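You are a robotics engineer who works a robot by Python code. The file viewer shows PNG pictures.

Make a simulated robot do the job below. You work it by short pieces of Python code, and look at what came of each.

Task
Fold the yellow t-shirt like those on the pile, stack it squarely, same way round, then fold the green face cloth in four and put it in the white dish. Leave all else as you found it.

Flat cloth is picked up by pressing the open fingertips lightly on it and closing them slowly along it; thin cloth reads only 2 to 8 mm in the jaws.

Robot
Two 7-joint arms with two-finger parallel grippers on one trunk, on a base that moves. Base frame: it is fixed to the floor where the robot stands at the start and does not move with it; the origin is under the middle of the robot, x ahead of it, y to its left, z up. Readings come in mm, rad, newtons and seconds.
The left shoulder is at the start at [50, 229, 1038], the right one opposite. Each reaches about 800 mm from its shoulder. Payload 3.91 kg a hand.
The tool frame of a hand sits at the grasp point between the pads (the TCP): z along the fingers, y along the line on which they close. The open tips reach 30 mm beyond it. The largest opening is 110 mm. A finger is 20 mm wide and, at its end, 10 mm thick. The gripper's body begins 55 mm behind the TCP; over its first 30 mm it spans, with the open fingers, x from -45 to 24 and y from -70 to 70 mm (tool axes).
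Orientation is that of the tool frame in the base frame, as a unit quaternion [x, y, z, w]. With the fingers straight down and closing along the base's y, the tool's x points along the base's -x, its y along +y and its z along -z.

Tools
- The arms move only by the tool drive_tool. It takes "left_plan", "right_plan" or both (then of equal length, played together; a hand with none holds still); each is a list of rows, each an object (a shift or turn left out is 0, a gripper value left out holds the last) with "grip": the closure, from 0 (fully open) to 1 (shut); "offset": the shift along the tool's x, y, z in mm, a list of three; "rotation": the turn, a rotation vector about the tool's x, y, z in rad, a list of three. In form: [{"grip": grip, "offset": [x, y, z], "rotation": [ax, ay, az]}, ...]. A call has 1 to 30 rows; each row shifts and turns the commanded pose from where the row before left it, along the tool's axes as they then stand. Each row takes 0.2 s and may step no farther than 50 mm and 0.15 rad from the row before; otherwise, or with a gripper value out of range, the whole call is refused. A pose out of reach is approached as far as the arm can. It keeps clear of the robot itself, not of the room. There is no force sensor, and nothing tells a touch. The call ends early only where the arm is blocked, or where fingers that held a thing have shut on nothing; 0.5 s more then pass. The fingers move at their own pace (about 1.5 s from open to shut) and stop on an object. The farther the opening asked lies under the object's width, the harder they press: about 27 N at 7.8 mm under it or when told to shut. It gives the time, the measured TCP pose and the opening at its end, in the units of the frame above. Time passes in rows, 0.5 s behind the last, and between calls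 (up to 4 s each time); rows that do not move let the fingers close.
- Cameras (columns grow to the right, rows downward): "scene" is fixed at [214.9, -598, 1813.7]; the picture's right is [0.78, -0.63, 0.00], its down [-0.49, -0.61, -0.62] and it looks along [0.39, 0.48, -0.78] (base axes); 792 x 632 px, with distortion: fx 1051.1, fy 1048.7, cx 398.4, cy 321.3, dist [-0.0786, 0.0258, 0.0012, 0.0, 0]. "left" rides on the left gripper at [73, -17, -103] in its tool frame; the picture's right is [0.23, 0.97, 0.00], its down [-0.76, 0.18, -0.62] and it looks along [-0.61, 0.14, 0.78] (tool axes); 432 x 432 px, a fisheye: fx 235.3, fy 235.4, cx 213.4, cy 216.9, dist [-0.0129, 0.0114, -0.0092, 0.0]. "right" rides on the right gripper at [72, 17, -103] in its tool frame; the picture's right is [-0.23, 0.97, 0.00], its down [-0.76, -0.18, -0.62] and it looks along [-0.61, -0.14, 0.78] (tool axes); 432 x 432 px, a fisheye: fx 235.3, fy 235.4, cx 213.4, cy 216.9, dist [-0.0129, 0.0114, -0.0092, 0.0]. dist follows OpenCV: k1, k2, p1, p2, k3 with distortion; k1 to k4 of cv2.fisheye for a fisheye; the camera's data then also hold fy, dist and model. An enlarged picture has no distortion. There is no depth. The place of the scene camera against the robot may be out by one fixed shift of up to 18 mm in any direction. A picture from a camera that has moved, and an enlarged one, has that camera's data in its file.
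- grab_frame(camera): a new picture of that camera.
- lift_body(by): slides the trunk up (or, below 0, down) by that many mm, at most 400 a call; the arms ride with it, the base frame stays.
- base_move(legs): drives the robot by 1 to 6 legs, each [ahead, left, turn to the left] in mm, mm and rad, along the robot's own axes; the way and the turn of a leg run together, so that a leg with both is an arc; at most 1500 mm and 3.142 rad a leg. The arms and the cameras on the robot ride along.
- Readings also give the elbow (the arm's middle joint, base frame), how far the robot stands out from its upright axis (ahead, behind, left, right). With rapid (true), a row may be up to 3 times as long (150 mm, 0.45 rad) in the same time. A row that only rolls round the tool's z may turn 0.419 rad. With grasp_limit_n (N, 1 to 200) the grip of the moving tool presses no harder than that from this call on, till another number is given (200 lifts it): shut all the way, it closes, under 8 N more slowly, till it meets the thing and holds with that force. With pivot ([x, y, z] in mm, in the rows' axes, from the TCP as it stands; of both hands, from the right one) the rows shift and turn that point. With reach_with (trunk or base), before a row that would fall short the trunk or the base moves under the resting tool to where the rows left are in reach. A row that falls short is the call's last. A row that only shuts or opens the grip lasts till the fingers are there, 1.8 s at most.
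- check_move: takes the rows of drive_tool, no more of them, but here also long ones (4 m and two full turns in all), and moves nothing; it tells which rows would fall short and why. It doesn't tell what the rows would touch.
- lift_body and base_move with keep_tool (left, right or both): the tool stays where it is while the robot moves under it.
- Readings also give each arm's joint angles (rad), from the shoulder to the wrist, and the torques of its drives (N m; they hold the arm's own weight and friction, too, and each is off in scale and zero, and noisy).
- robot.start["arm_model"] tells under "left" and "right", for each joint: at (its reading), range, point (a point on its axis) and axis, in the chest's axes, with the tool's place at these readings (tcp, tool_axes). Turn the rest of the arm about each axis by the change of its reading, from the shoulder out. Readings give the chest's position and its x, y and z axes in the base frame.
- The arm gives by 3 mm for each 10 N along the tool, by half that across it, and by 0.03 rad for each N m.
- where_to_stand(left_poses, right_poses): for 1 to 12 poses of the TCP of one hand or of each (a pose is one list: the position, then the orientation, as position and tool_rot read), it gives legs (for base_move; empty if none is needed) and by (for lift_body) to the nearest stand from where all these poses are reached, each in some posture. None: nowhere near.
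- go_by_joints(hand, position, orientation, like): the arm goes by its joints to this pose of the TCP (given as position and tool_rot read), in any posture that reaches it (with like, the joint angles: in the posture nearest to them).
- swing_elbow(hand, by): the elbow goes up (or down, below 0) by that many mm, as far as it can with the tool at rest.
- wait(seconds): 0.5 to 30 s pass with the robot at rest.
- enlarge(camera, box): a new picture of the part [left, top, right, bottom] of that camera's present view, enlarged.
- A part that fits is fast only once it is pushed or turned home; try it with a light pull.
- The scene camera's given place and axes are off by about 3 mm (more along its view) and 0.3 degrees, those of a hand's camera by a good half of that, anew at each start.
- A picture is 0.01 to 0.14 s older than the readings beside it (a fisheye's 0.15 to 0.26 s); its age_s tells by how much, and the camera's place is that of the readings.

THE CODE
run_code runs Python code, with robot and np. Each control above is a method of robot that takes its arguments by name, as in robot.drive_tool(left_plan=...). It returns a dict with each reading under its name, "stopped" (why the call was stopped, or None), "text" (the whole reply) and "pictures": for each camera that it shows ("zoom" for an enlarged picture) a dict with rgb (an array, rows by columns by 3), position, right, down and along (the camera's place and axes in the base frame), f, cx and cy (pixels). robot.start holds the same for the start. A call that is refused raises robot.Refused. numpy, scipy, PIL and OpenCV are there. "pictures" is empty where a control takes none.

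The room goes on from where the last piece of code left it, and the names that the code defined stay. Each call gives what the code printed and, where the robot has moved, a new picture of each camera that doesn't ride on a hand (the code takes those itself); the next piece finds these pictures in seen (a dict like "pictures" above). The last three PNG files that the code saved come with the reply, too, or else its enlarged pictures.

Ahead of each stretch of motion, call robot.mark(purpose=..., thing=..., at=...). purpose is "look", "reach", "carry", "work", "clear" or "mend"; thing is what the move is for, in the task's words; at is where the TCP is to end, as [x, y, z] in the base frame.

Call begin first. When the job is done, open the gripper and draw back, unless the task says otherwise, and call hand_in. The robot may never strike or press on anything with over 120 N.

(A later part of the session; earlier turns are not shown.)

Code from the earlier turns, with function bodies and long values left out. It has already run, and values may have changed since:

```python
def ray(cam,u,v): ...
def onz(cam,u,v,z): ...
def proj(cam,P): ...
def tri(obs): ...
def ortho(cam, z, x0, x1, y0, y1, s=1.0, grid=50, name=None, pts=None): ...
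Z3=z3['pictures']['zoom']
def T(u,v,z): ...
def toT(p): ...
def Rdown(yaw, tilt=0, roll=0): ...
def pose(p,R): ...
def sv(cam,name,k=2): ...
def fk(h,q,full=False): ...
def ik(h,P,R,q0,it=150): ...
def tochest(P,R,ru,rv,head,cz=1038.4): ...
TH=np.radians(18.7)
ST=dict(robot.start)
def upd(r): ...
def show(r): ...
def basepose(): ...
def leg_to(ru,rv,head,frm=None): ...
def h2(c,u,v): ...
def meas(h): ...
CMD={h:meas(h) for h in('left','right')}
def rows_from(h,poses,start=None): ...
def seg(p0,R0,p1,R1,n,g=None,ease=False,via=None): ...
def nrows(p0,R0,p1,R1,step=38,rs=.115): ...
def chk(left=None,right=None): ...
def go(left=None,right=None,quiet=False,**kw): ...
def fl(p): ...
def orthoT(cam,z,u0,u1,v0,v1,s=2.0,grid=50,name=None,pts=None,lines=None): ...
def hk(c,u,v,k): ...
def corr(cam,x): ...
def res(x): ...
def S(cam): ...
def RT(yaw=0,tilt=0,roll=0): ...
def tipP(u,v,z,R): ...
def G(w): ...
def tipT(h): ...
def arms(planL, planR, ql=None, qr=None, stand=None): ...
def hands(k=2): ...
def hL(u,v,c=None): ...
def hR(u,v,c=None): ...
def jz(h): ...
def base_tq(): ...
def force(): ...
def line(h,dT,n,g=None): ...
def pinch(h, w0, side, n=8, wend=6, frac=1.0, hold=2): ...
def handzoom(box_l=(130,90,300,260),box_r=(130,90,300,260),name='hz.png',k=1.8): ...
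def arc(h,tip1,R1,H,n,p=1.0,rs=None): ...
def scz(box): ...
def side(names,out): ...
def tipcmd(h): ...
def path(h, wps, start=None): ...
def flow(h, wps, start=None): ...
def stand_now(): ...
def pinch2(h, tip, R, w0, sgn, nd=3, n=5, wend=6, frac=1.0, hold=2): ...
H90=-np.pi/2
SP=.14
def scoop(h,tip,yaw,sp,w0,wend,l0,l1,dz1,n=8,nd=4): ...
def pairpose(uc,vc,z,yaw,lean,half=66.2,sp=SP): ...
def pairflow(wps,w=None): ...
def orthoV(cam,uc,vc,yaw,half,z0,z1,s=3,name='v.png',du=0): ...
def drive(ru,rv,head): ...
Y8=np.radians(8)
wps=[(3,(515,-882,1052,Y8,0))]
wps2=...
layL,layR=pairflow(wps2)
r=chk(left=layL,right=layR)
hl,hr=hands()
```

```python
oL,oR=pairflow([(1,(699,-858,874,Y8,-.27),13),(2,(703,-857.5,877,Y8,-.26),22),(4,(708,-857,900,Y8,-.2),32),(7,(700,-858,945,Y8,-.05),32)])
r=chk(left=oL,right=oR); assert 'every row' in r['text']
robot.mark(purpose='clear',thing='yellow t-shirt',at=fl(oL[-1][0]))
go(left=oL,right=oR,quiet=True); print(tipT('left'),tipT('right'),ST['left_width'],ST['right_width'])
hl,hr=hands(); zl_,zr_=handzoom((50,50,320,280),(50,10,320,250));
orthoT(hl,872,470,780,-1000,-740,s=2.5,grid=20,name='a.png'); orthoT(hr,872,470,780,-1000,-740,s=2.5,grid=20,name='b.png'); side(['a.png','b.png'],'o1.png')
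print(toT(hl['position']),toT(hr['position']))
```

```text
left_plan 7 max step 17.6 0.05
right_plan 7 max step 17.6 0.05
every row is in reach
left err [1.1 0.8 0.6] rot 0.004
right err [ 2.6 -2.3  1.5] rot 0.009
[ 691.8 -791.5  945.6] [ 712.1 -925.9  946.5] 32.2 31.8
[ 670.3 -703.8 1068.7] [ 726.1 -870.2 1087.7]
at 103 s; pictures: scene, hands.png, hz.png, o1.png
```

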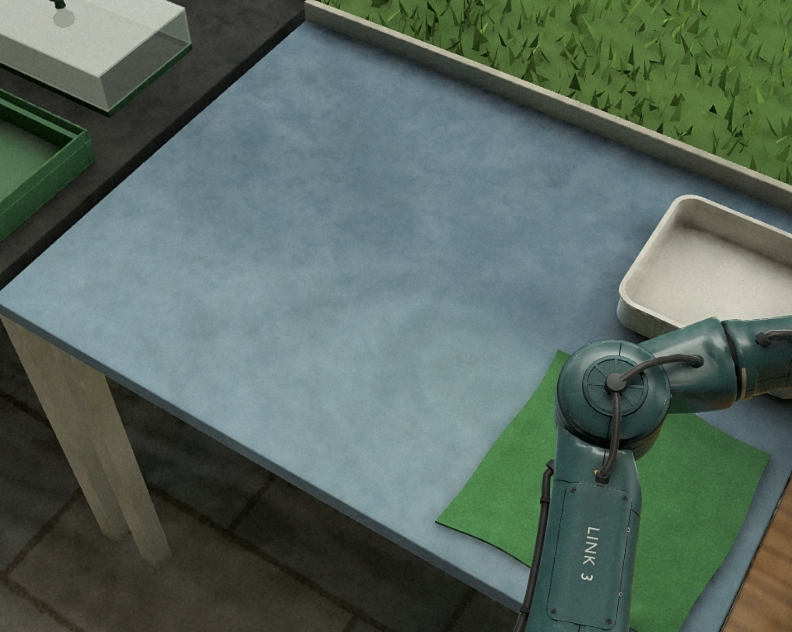

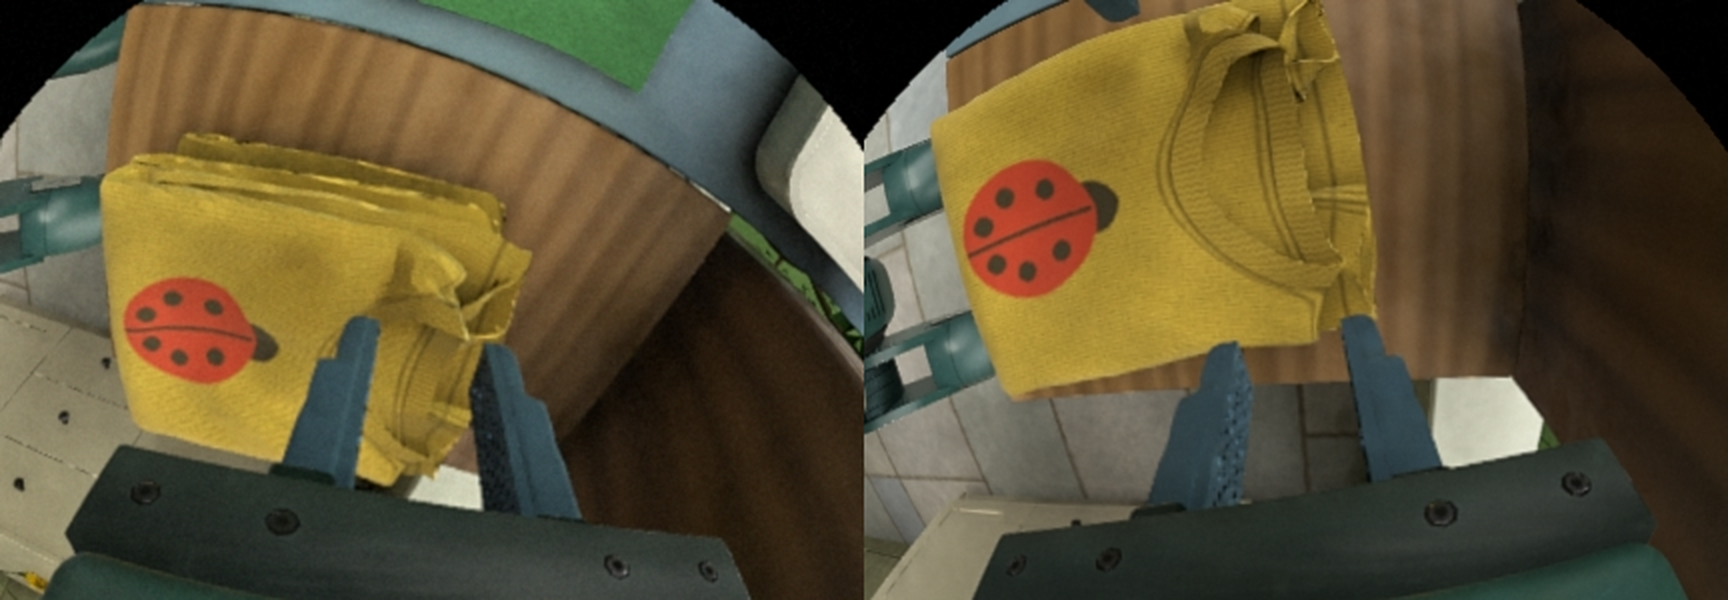

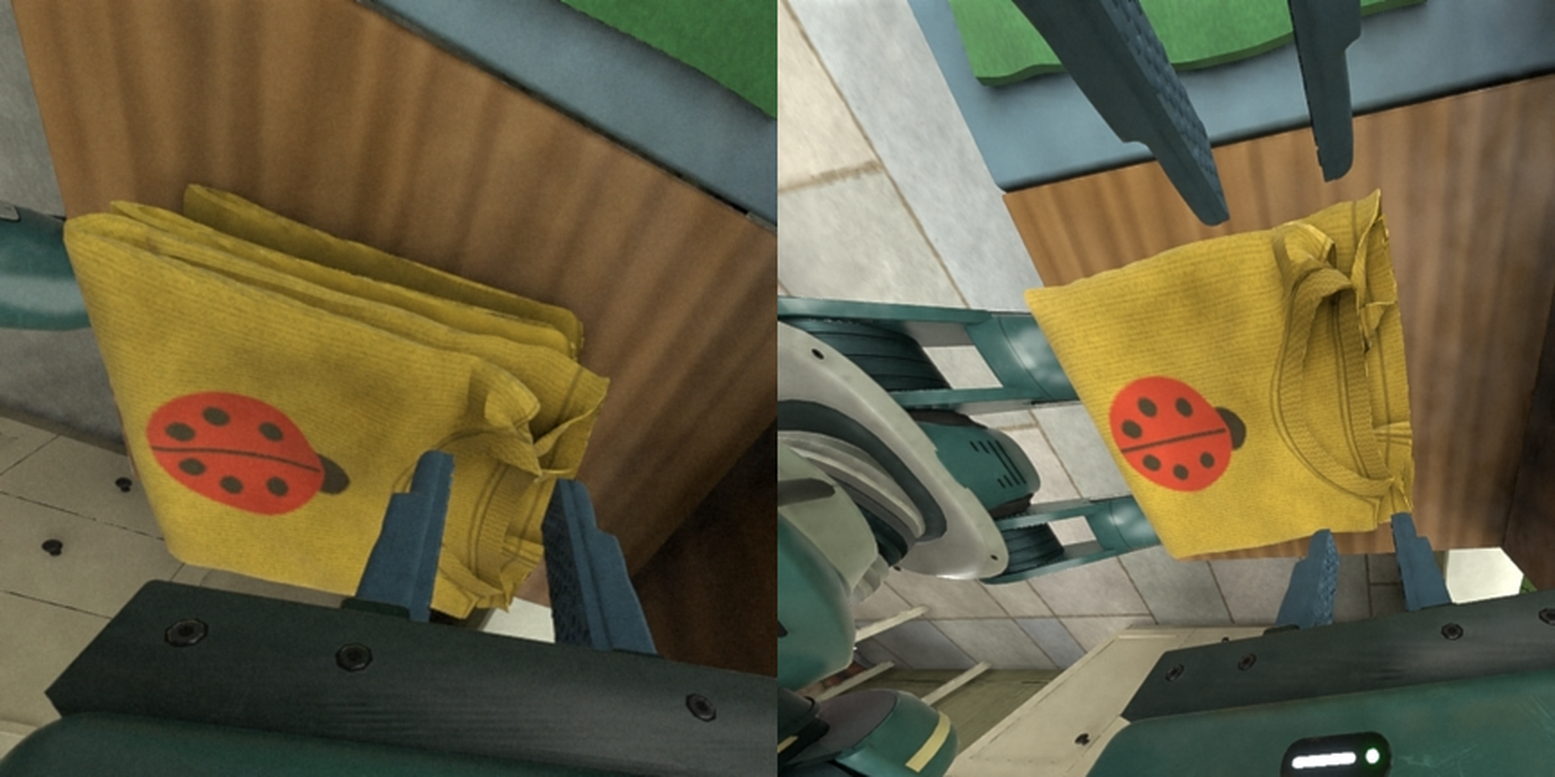

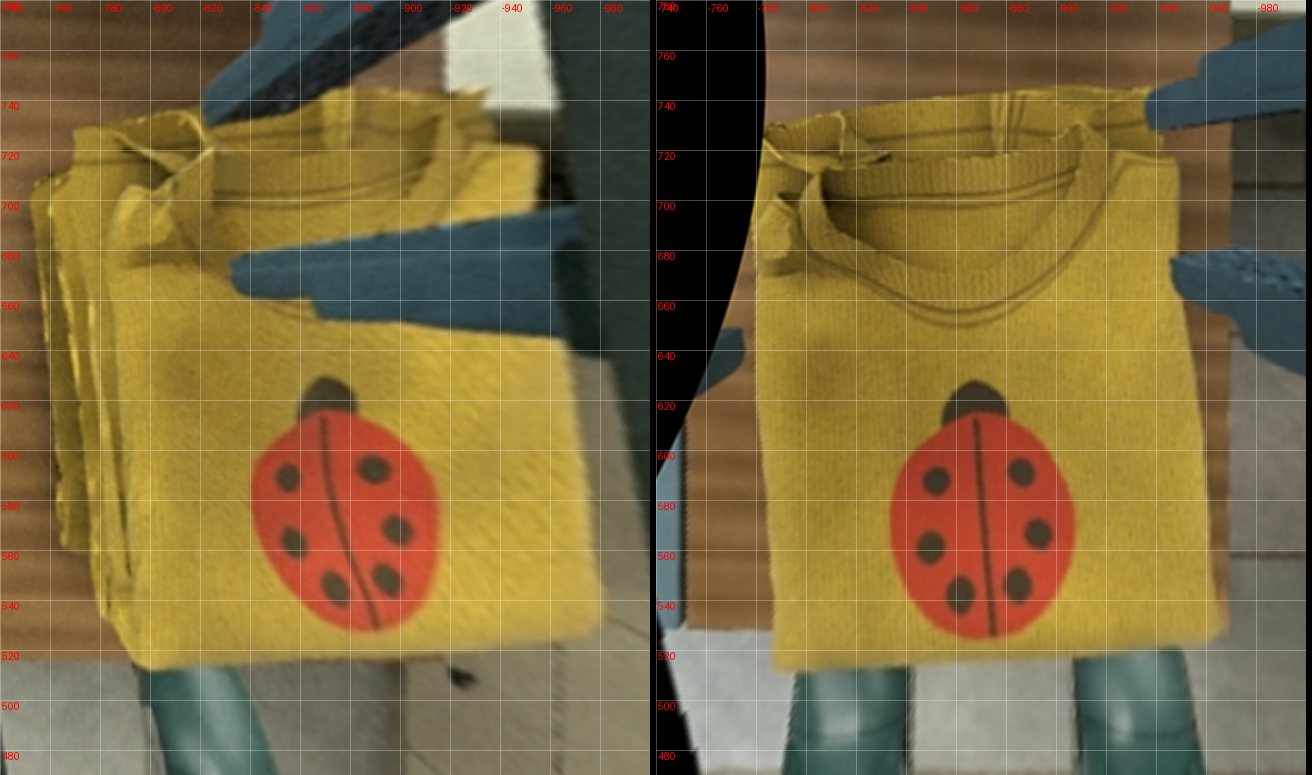

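```python
def zoom_at(name,cam,pts,pad=6):
    uv=proj(cam,[T(*p) for p in pts]); lo=uv.min(0)-pad; hi=uv.max(0)+pad
    return robot.enlarge(camera=name,box=[int(max(0,lo[0])),int(max(0,lo[1])),int(min(431,hi[0])),int(min(431,hi[1]))])['pictures']['zoom']
reg=[(660,-770,870),(745,-765,860),(745,-840,880),(660,-840,880)]
za_=zoom_at('left',hl,reg); zb_=zoom_at('right',hr,reg)
sv(za_,'z1.png',2.2); sv(zb_,'z2.png',2.2)
zc_=zoom_at('right',hr,[(660,-850,870),(750,-850,860),(750,-960,870),(660,-960,880)]); sv(zc_,'z3.png',2.2)
```

```text
at 103 s; pictures: z1.png, z2.png, z3.png
```

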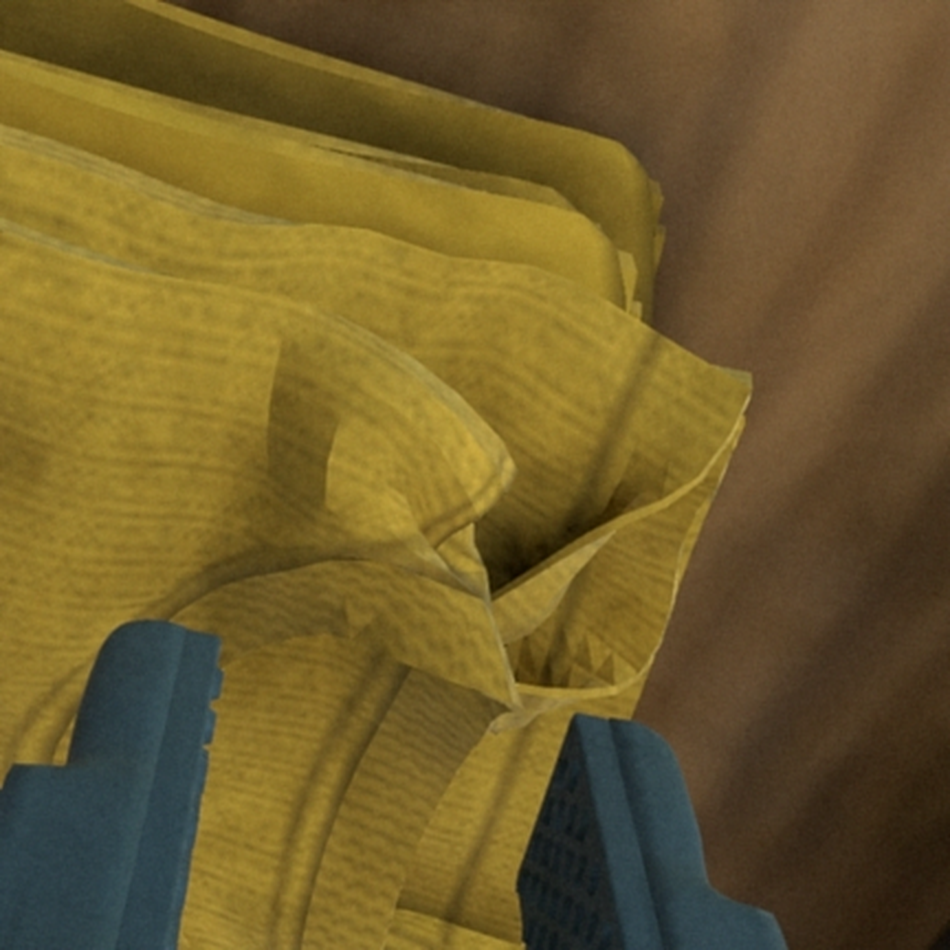

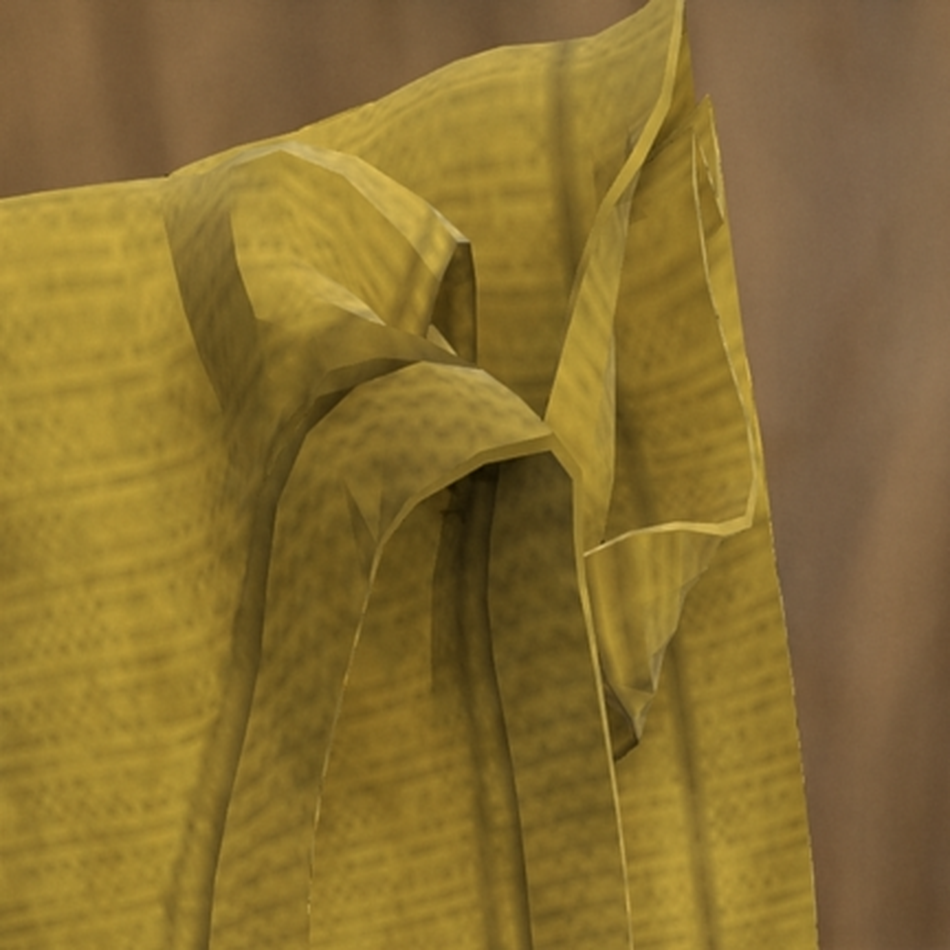

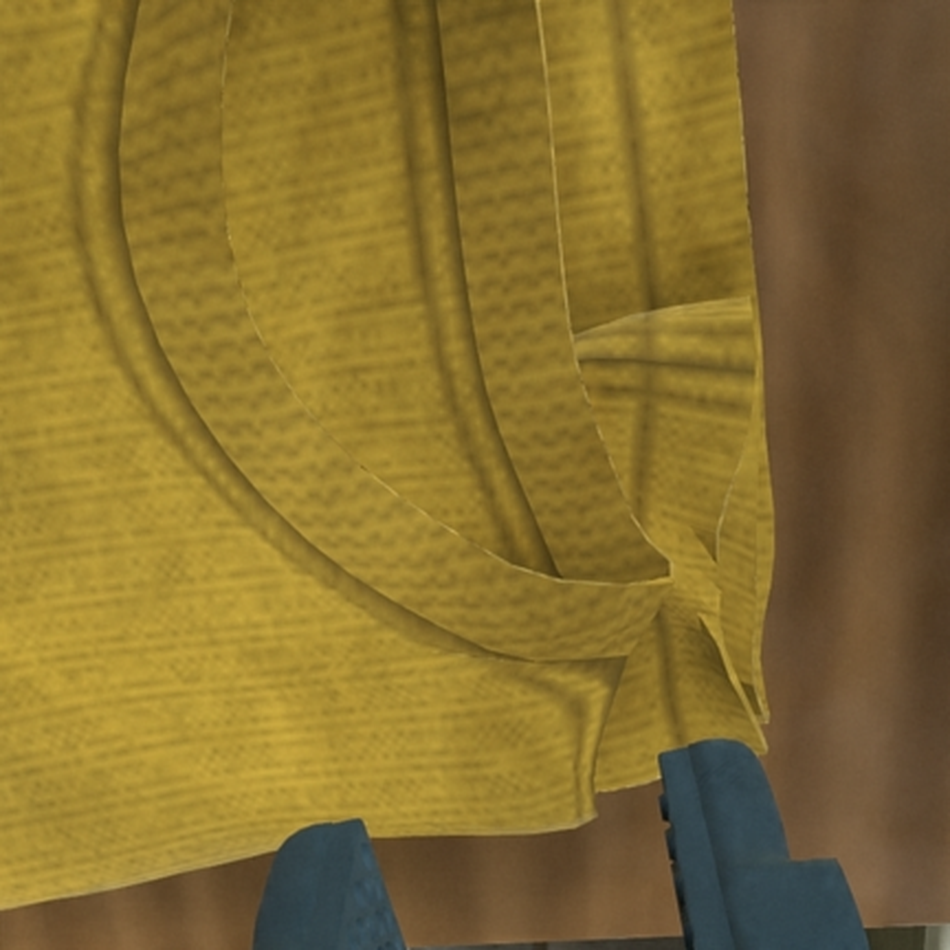

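```python
for nm,a_,b_ in [('L shoulder',(513,465),(468,243)),('L collar tip',(517,702),(552,437)),('hem corner L',(750,375),(683,0)),('flap pt',(645,678),(750,523)),('ruck top',(337,420),(230,212))]:
    p,e=tri([hk(za_,*a_,2.2),hk(zb_,*b_,2.2)]); print(nm,toT(p),e)
def zl(u,v): return hk(zl_,u,v,1.8)
def zr2(u,v): return hk(zr_,u-777.6,v,1.8)
for nm,a_,b_ in [('spot UL',(271,431),(1184,407)),('spot UR',(277,486),(1206,460)),('spot LL',(180,431),(1131,428)),('spot LR',(194,467),(1152,463)),('fold L',(66,228),(1026,291)),('fold R',(178,560),(1172,556)),('R shoulder',(470,617),(1377,530)),('R hem',(508,610),(1412,512))]:
    p,e=tri([zl(*a_),zr2(*b_)]); print(nm,toT(p),e)
```

```text
L shoulder [ 704.2 -790.3  875.7] [0.9, 0.9]
L collar tip [ 713.9 -811.6  894.6] [1.6, 1.6]
hem corner L [ 728.8 -772.   865.8] [1.1, 1.1]
flap pt [ 735.1 -814.4  871.7] [1.6, 1.6]
ruck top [ 680.6 -789.1  885.3] [0.9, 0.9]
spot UL [ 590.4 -852.6  875.4] [0.1, 0.1]
spot UR [ 593.6 -886.   875.9] [0.4, 0.4]
spot LL [ 553.9 -861.8  886. ] [0.1, 0.1]
spot LR [ 555.9 -884.3  883.2] [0.2, 0.2]
fold L [ 524.2 -791.3  882.8] [0.9, 0.9]
fold R [ 543.1 -955.4  890.4] [0.4, 0.4]
R shoulder [ 719.9 -946.   877.7] [3.1, 3.1]
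R hem [ 746.2 -936.9  868.5] [0.7, 0.7]
at 103 s; pictures: none, as the robot has not moved
```

```python
Rm=RT(H90+Y8,SP*.6,0)
mL=flow('left',[(3,(664,-795,905),Rm,4),(5,(664,-795,875),Rm,4),(9,(698,-792,872.5),Rm,4),(11,(704,-791,900),Rm,4),(13,(695,-785,945),Rm,4)])
r=chk(left=mL); assert 'every row' in r['text']
robot.mark(purpose='mend',thing='yellow t-shirt, rucked left shoulder',at=fl(mL[8][0]))
go(left=mL,quiet=True)
hl,hr=hands(); zl_,zr_=handzoom((50,50,320,280),(50,10,320,250));
orthoT(hl,874,470,780,-1000,-740,s=2.5,grid=20,name='a.png'); orthoT(zr_,874,470,780,-1000,-740,s=2.5,grid=20,name='b.png'); side(['a.png','b.png'],'o1.png')
```

```text
left_plan 13 max step 26.1 0.025
every row is in reach
left err [0.6 0.3 0.5] rot 0.004
at 106 s; pictures: scene, hands.png, hz.png, o1.png
```

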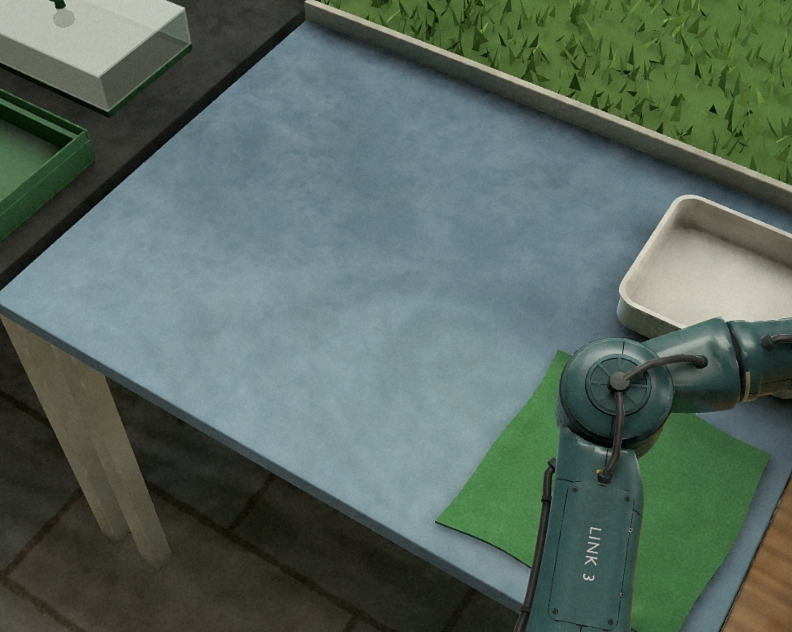

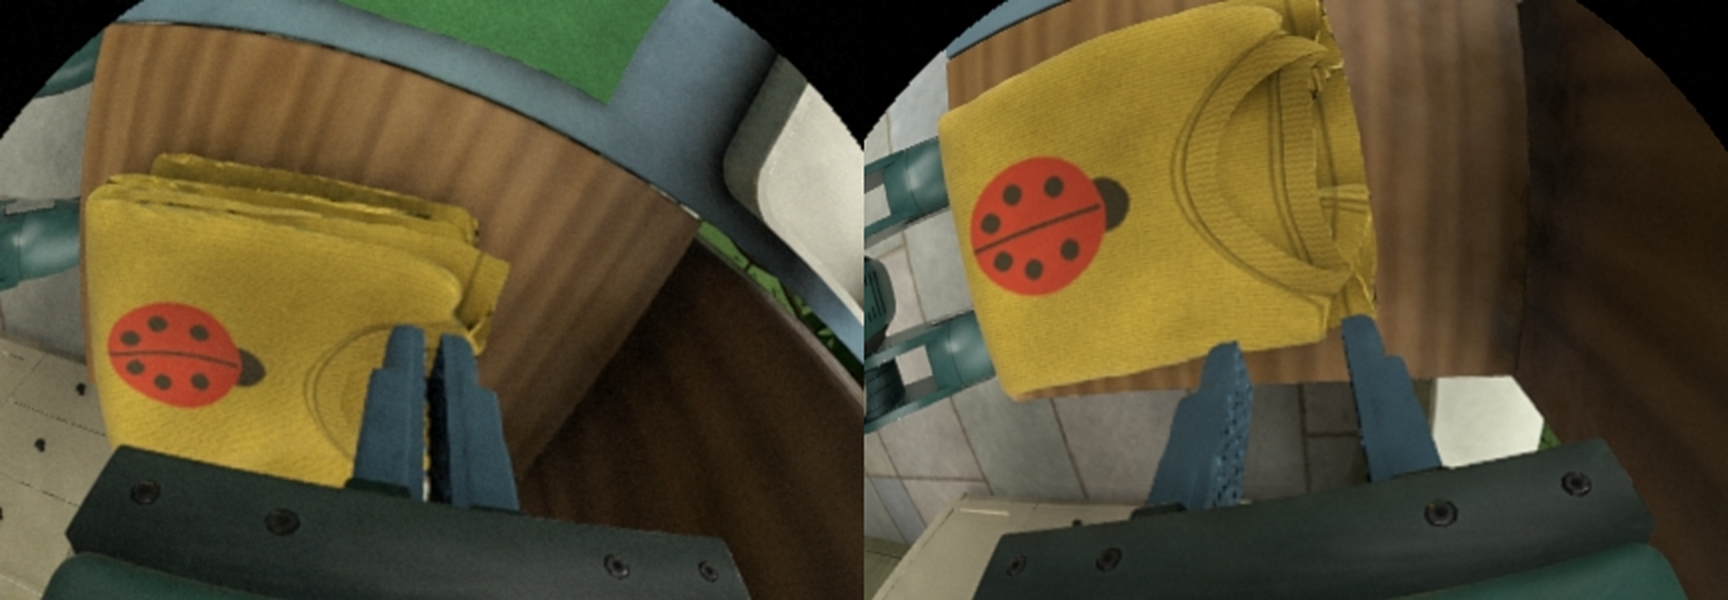

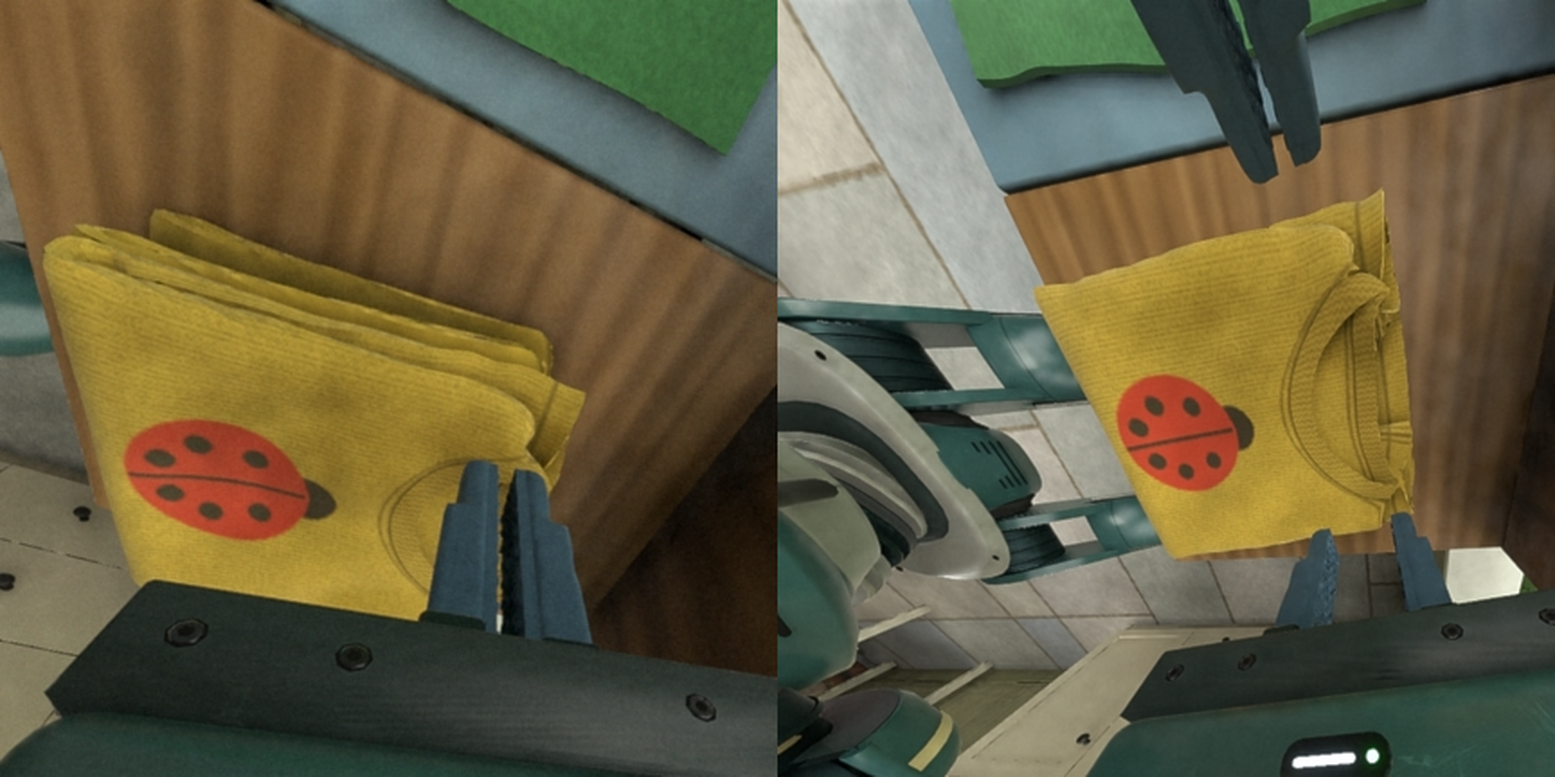

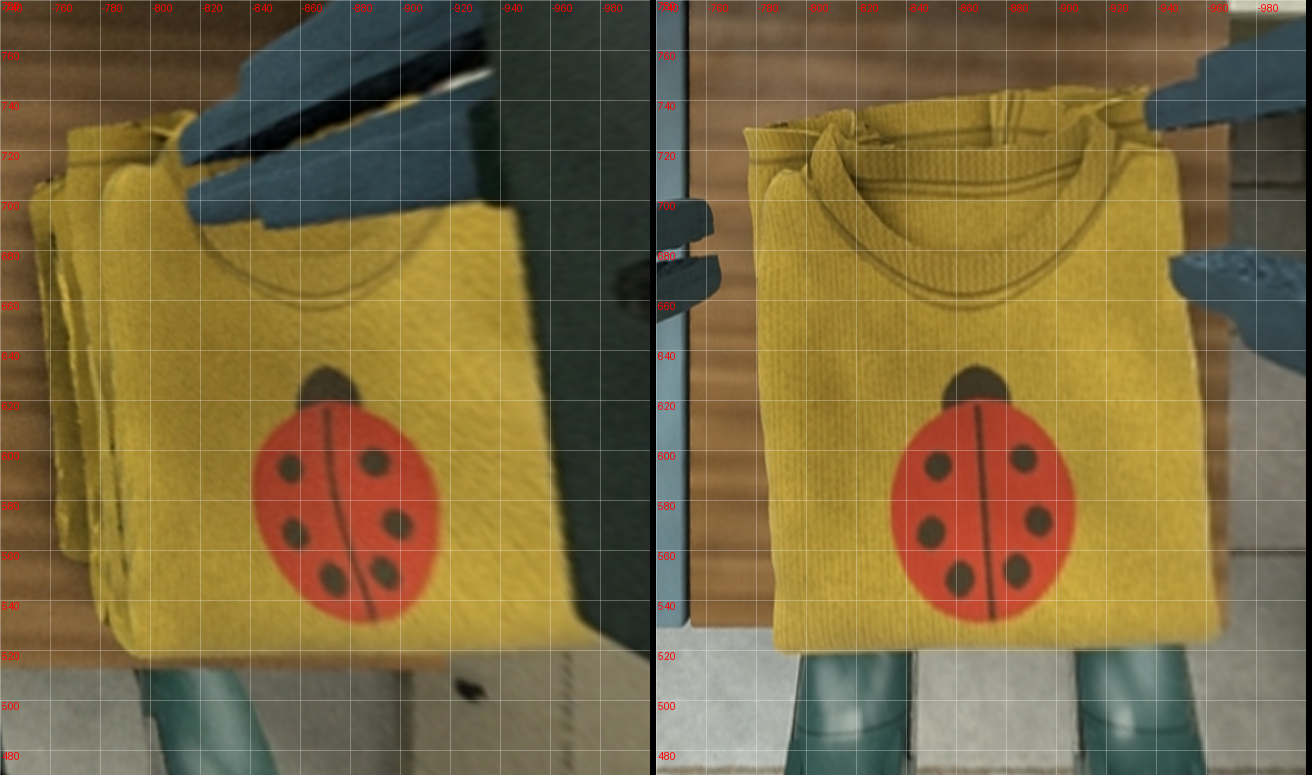

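```python
robot.mark(purpose='reach',thing='green face cloth',at=fl(T(725,-450,975)))
drive(203,-540,TH)
hl,hr=hands()
hl_g,hr_g=hl,hr
orthoT(hl,801,450,1080,-740,-360,s=1.6,grid=50,name='a.png'); orthoT(hr,801,450,1080,-740,-360,s=1.6,grid=50,name='b.png'); orthoT(S(Z3),801,450,1080,-740,-360,s=1.6,grid=50,name='c.png'); side(['a.png','b.png','c.png'],'o1.png')
zd=robot.enlarge(camera='right',box=[240,0,432,260])['pictures']['zoom']; zd2=robot.enlarge(camera='left',box=[240,60,432,300])['pictures']['zoom']
sv(zd,'a.png',1.8); sv(zd2,'b.png',1.8); side(['b.png','a.png'],'z1.png')
```

```text
stopped None t 109.5
left T [ 727.6 -452.5  975.3] w 4.1 q [1.874, 0.41, -1.641, 1.339, 1.873, -1.616, -0.504] elb [ 534.1 -209.2 1125.1]
right T [ 744.1 -599.7  976.3] w 31.8 q [1.813, 0.272, -1.569, 1.121, -1.255, 1.672, -0.817] elb [ 548.9 -835.9 1112.8]
base [365.7, -451.2, 0.324] chestT [ 204.6 -542.2 1039.4] out [600.0, 300.0, 400.0, 360.0]
at 110 s; pictures: scene, hands.png, o1.png, z1.png
```

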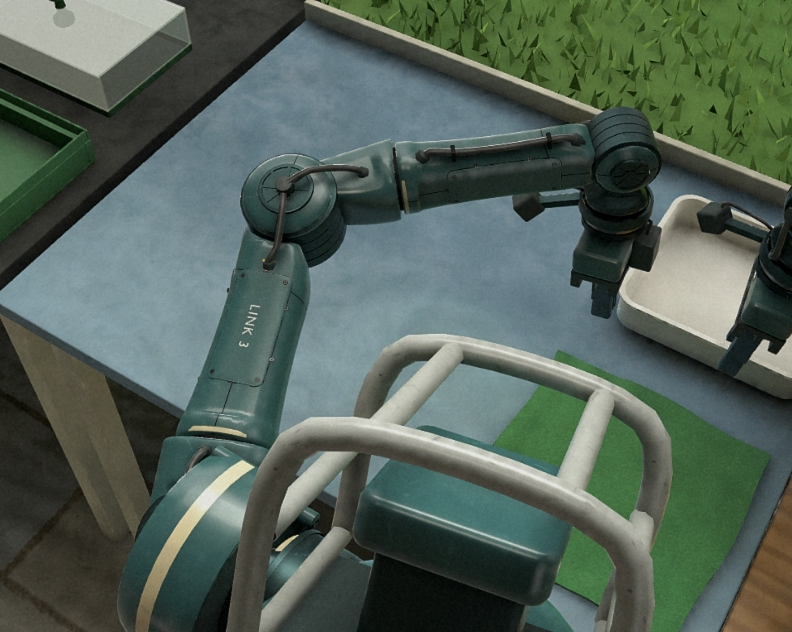

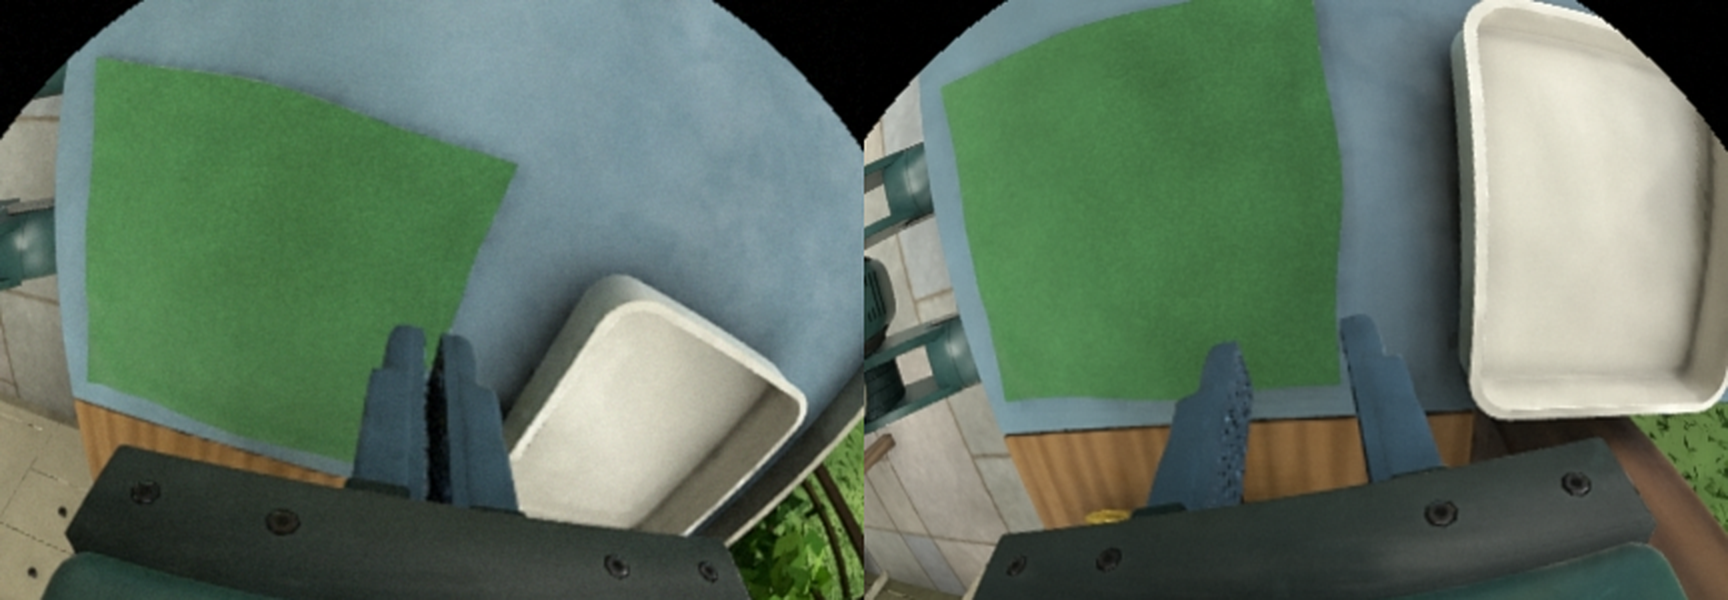

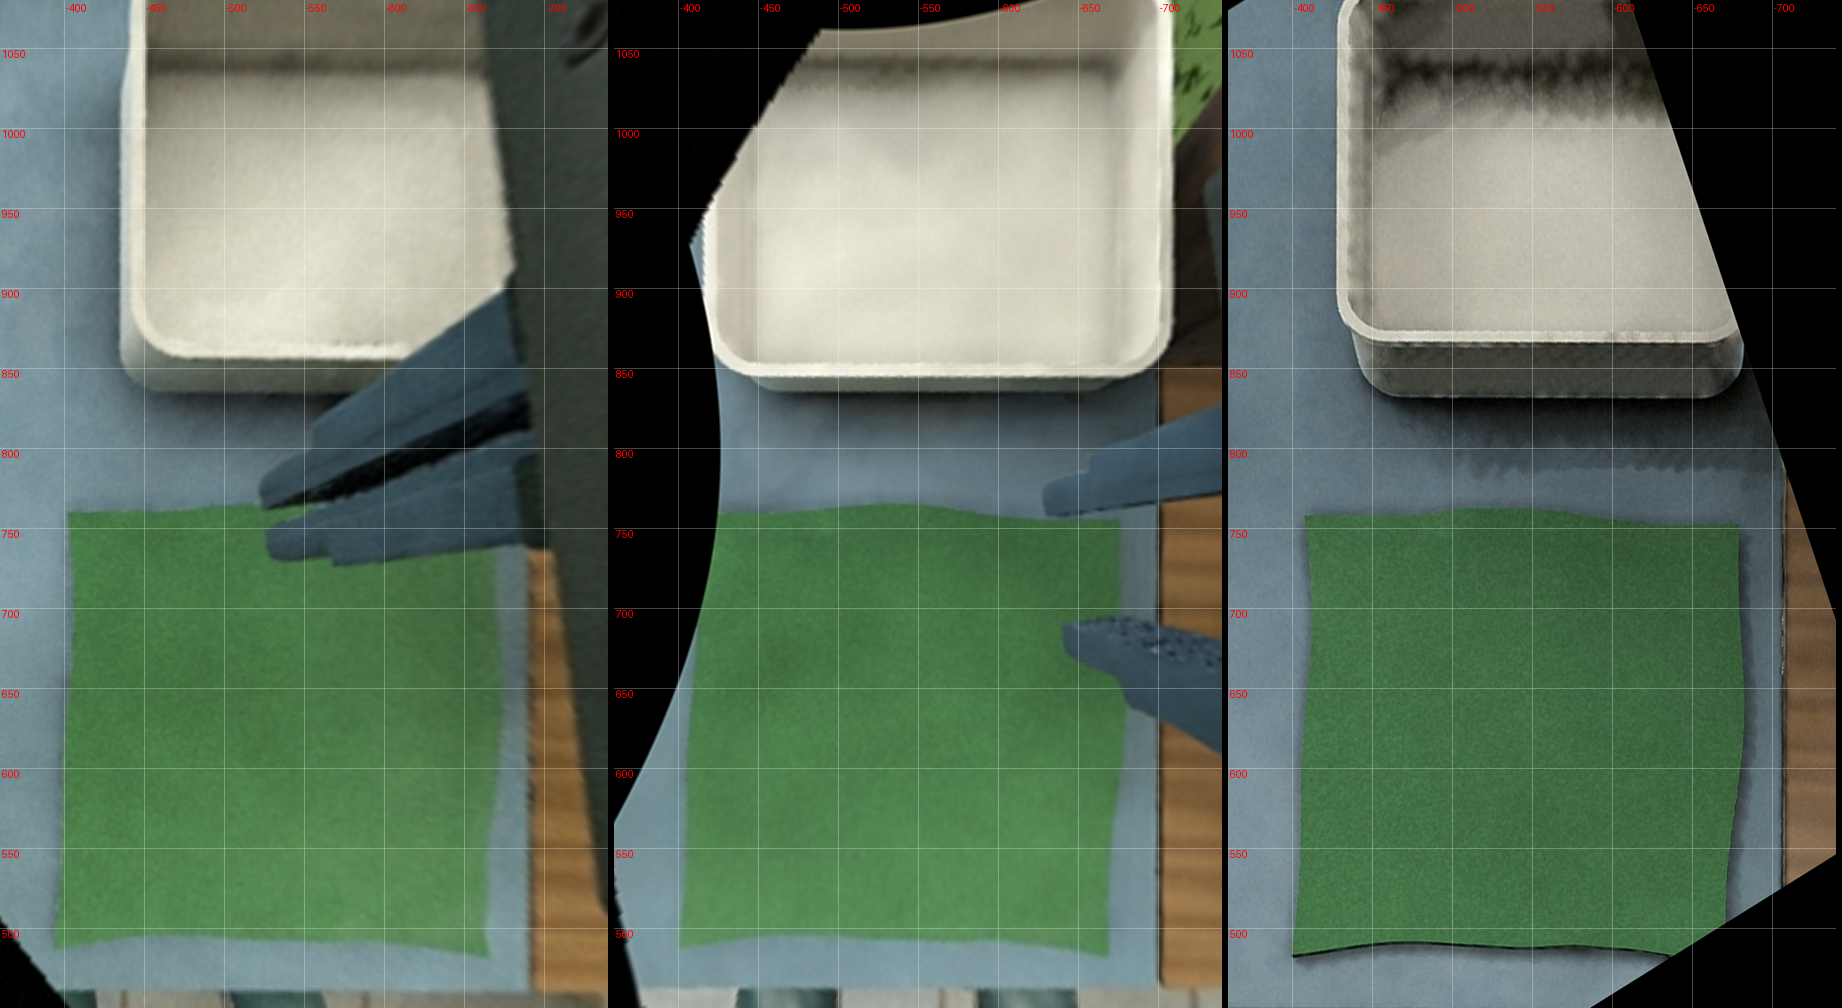

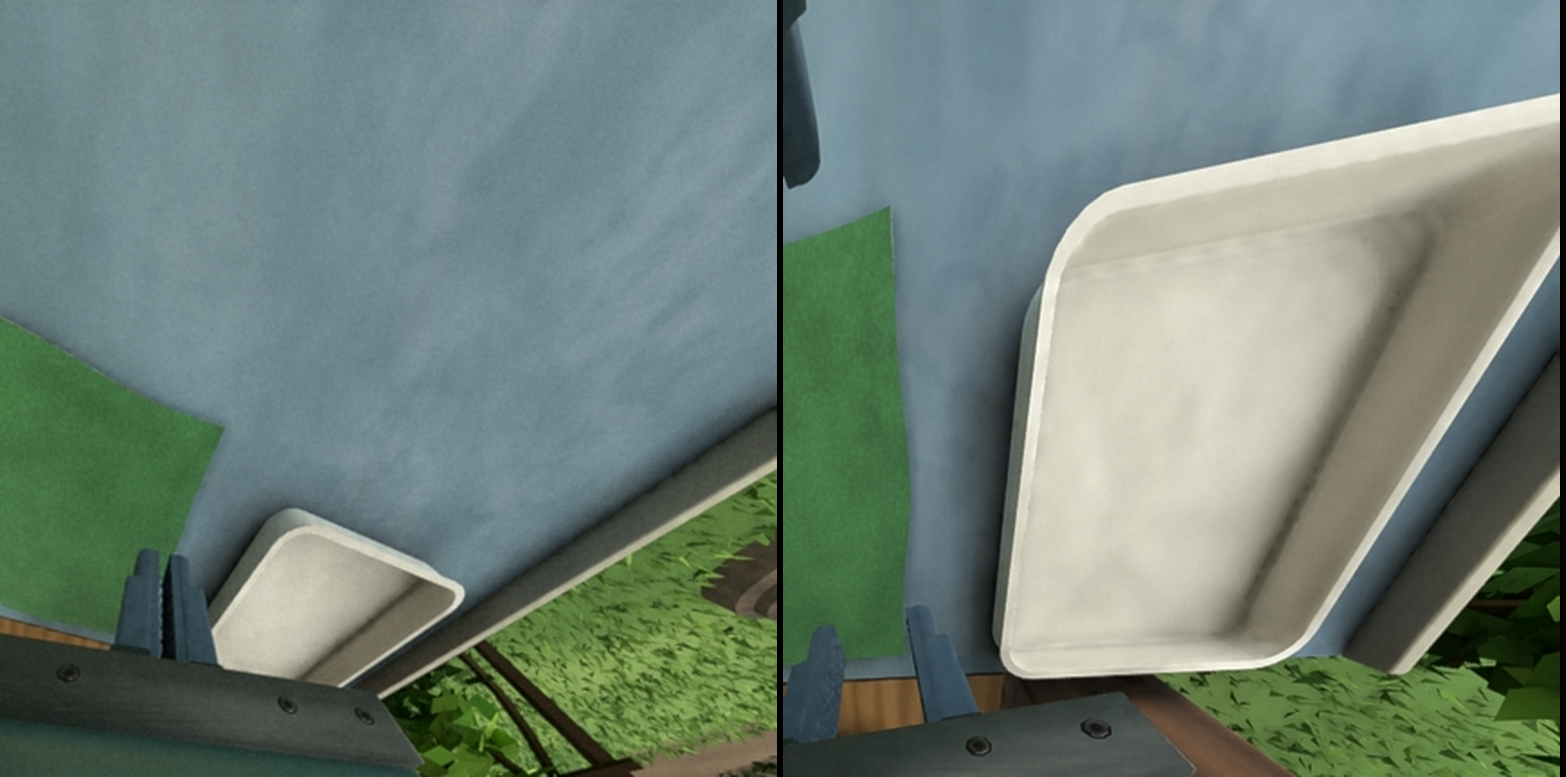

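```python
YG=np.radians(-1.3)
Rg=RT(H90+YG,0,.06)
fL=flow('left',[(7,(560,-425,895),RT(H90+.03,.02,.04),26),(11,(499,-420,818),Rg,26)])
fR=flow('right',[(7,(560,-640,895),RT(H90+.03,-.04,.04),26),(11,(493,-648,818),Rg,26)])
r=chk(left=fL,right=fR); o,ql,qr=arms(fL,fR); print(o[-1],ql.round(2),qr.round(2))
eL=path('left',[((620,-423,910),RT(H90+YG,0,-.15),None,2),((737,-427,815),RT(H90+YG,0,-.35),None,2)],start=fL[-1][:2]); eR=path('right',[((615,-651,910),RT(H90+YG,0,-.05),None,2),((732,-655,815),RT(H90+YG,0,-.15),None,2)],start=fR[-1][:2])
r2=chk(left=fL[1::3]+eL,right=fR[1::3]+eR)
if 'every row' in r['text'] and 'every row' in r2['text']:
    robot.mark(purpose='reach',thing='green face cloth, near corners',at=fl(fL[-1][0]))
    go(left=fL,right=fR); base_tq()
    hl,hr=hands()
    orthoT(hl,801,450,570,-480,-360,s=5,grid=10,name='a.png'); orthoT(hr,801,450,570,-700,-580,s=5,grid=10,name='b.png'); side(['a.png','b.png'],'o2.png')
```

```text
left_plan 11 max step 29.4 0.017
right_plan 11 max step 32.3 0.024
every row is in reach
(228, 0, 0) [ 1.79  0.72 -1.8   2.42  1.56 -1.4   0.09] [ 1.76  0.65 -1.76  2.4  -1.58  1.42  0.2 ]
left_plan 8 max step 78.6 0.105
right_plan 8 max step 84.1 0.073
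every row is in reach
left err [-0.7 -0.1  1.8] rot 0.004
right err [ 2.1 -2.7  1.5] rot 0.007
stopped None t 112.2
left T [ 496.5 -420.1  849.7] w 25.9 q [1.789, 0.726, -1.787, 2.417, 1.567, -1.41, 0.086] elb [ 495.4 -123.6 1088. ]
right T [ 493.3 -650.7  849.4] w 25.9 q [1.752, 0.653, -1.749, 2.398, -1.581, 1.436, 0.192] elb [ 507.6 -945.7 1083. ]
base [365.8, -451.5, 0.324] chestT [ 204.3 -543.1 1039.5] out [360.0, 300.0, 480.0, 460.0]
at 112 s; pictures: scene, hands.png, o2.png
```

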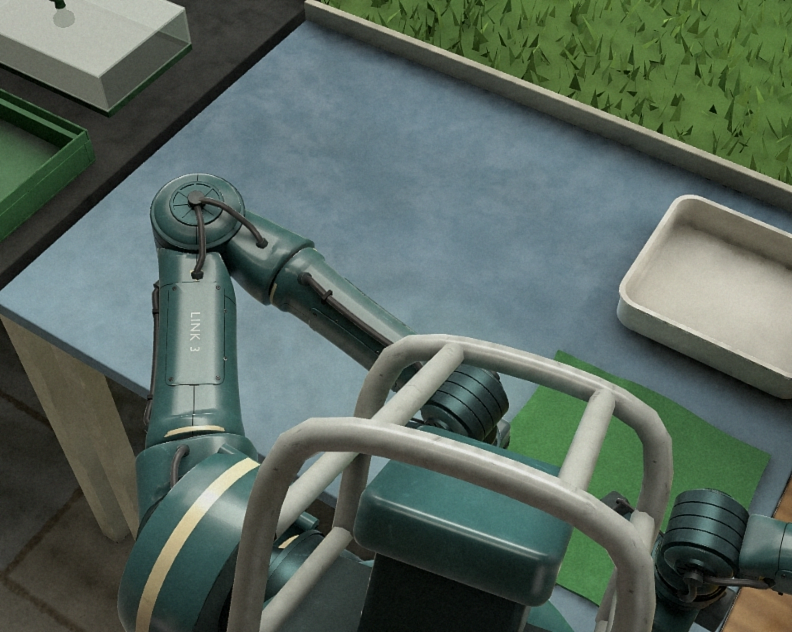

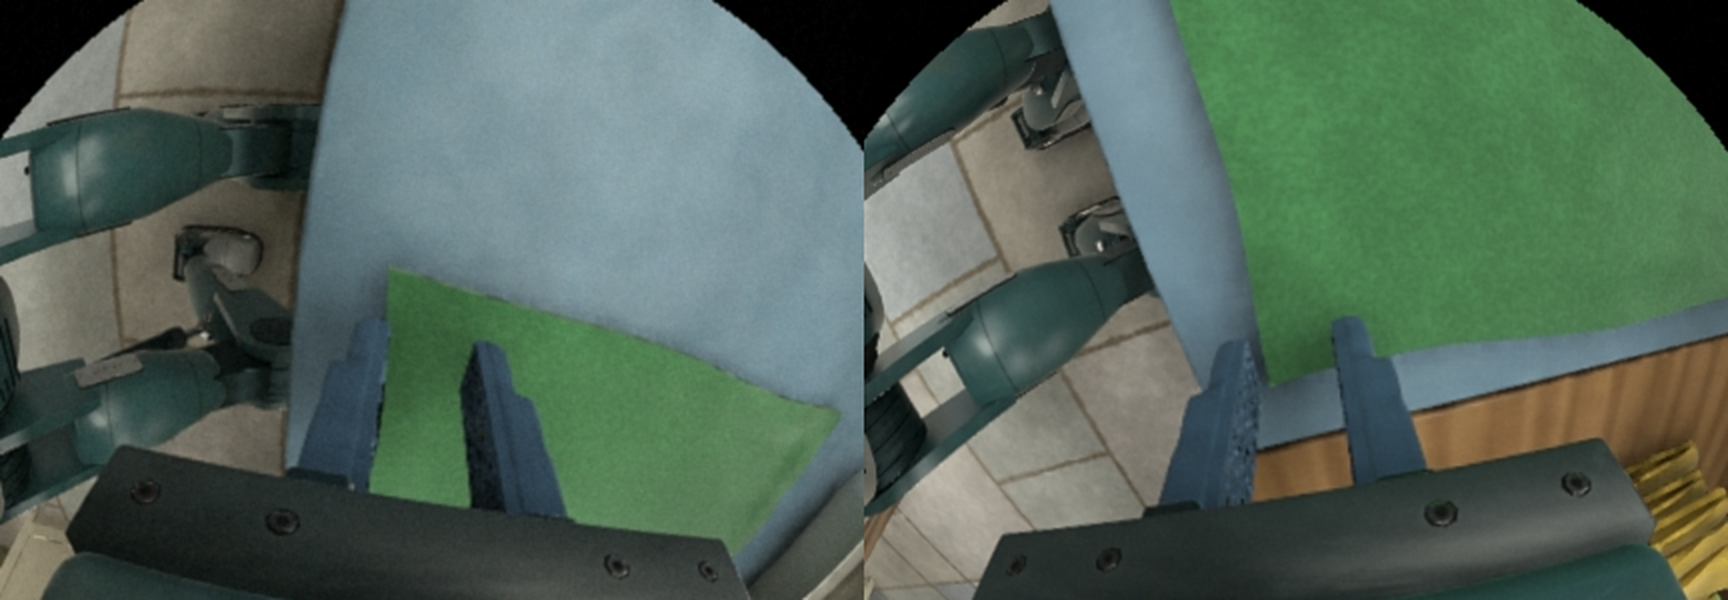

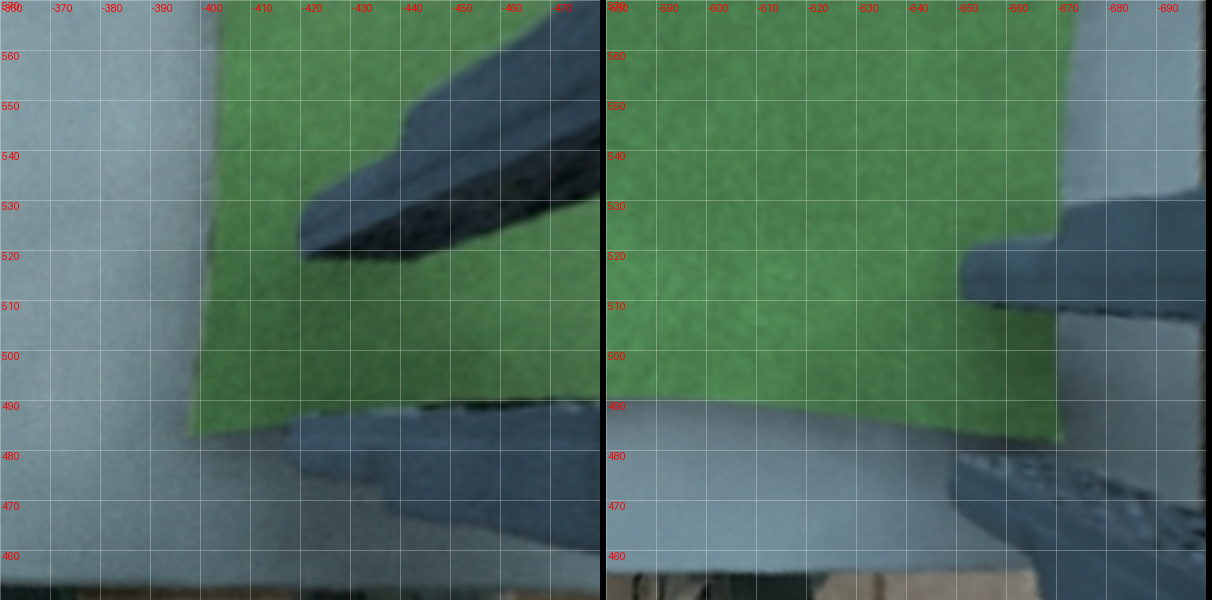

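```python
def resync():
    for h in CMD: CMD[h]=meas(h)
resync()
cL=pinch2('left',(495.5,-419,797),Rg,26,+1); cR=pinch2('right',(492.5,-650,797.5),Rg,26,+1)
r=chk(left=cL,right=cR); assert 'every row' in r['text']
robot.mark(purpose='work',thing='green face cloth, pinch near corners',at=fl(cL[-1][0]))
go(left=cL,right=cR,quiet=True); force()
hl,hr=hands(); handzoom();
```

```text
left_plan 11 max step 7.7 0.001
right_plan 11 max step 7.4 0.002
every row is in reach
left err [-0.9 -1.   3.6] rot 0.003
right err [-1.1  1.4  4.3] rot 0.006
push N {'left': 5.8, 'right': 10.2} tips [ 504.5 -420.2  800.5] [ 501.4 -648.8  801.8] w 7.4 7.4
at 119 s; pictures: scene, hands.png, hz.png
```

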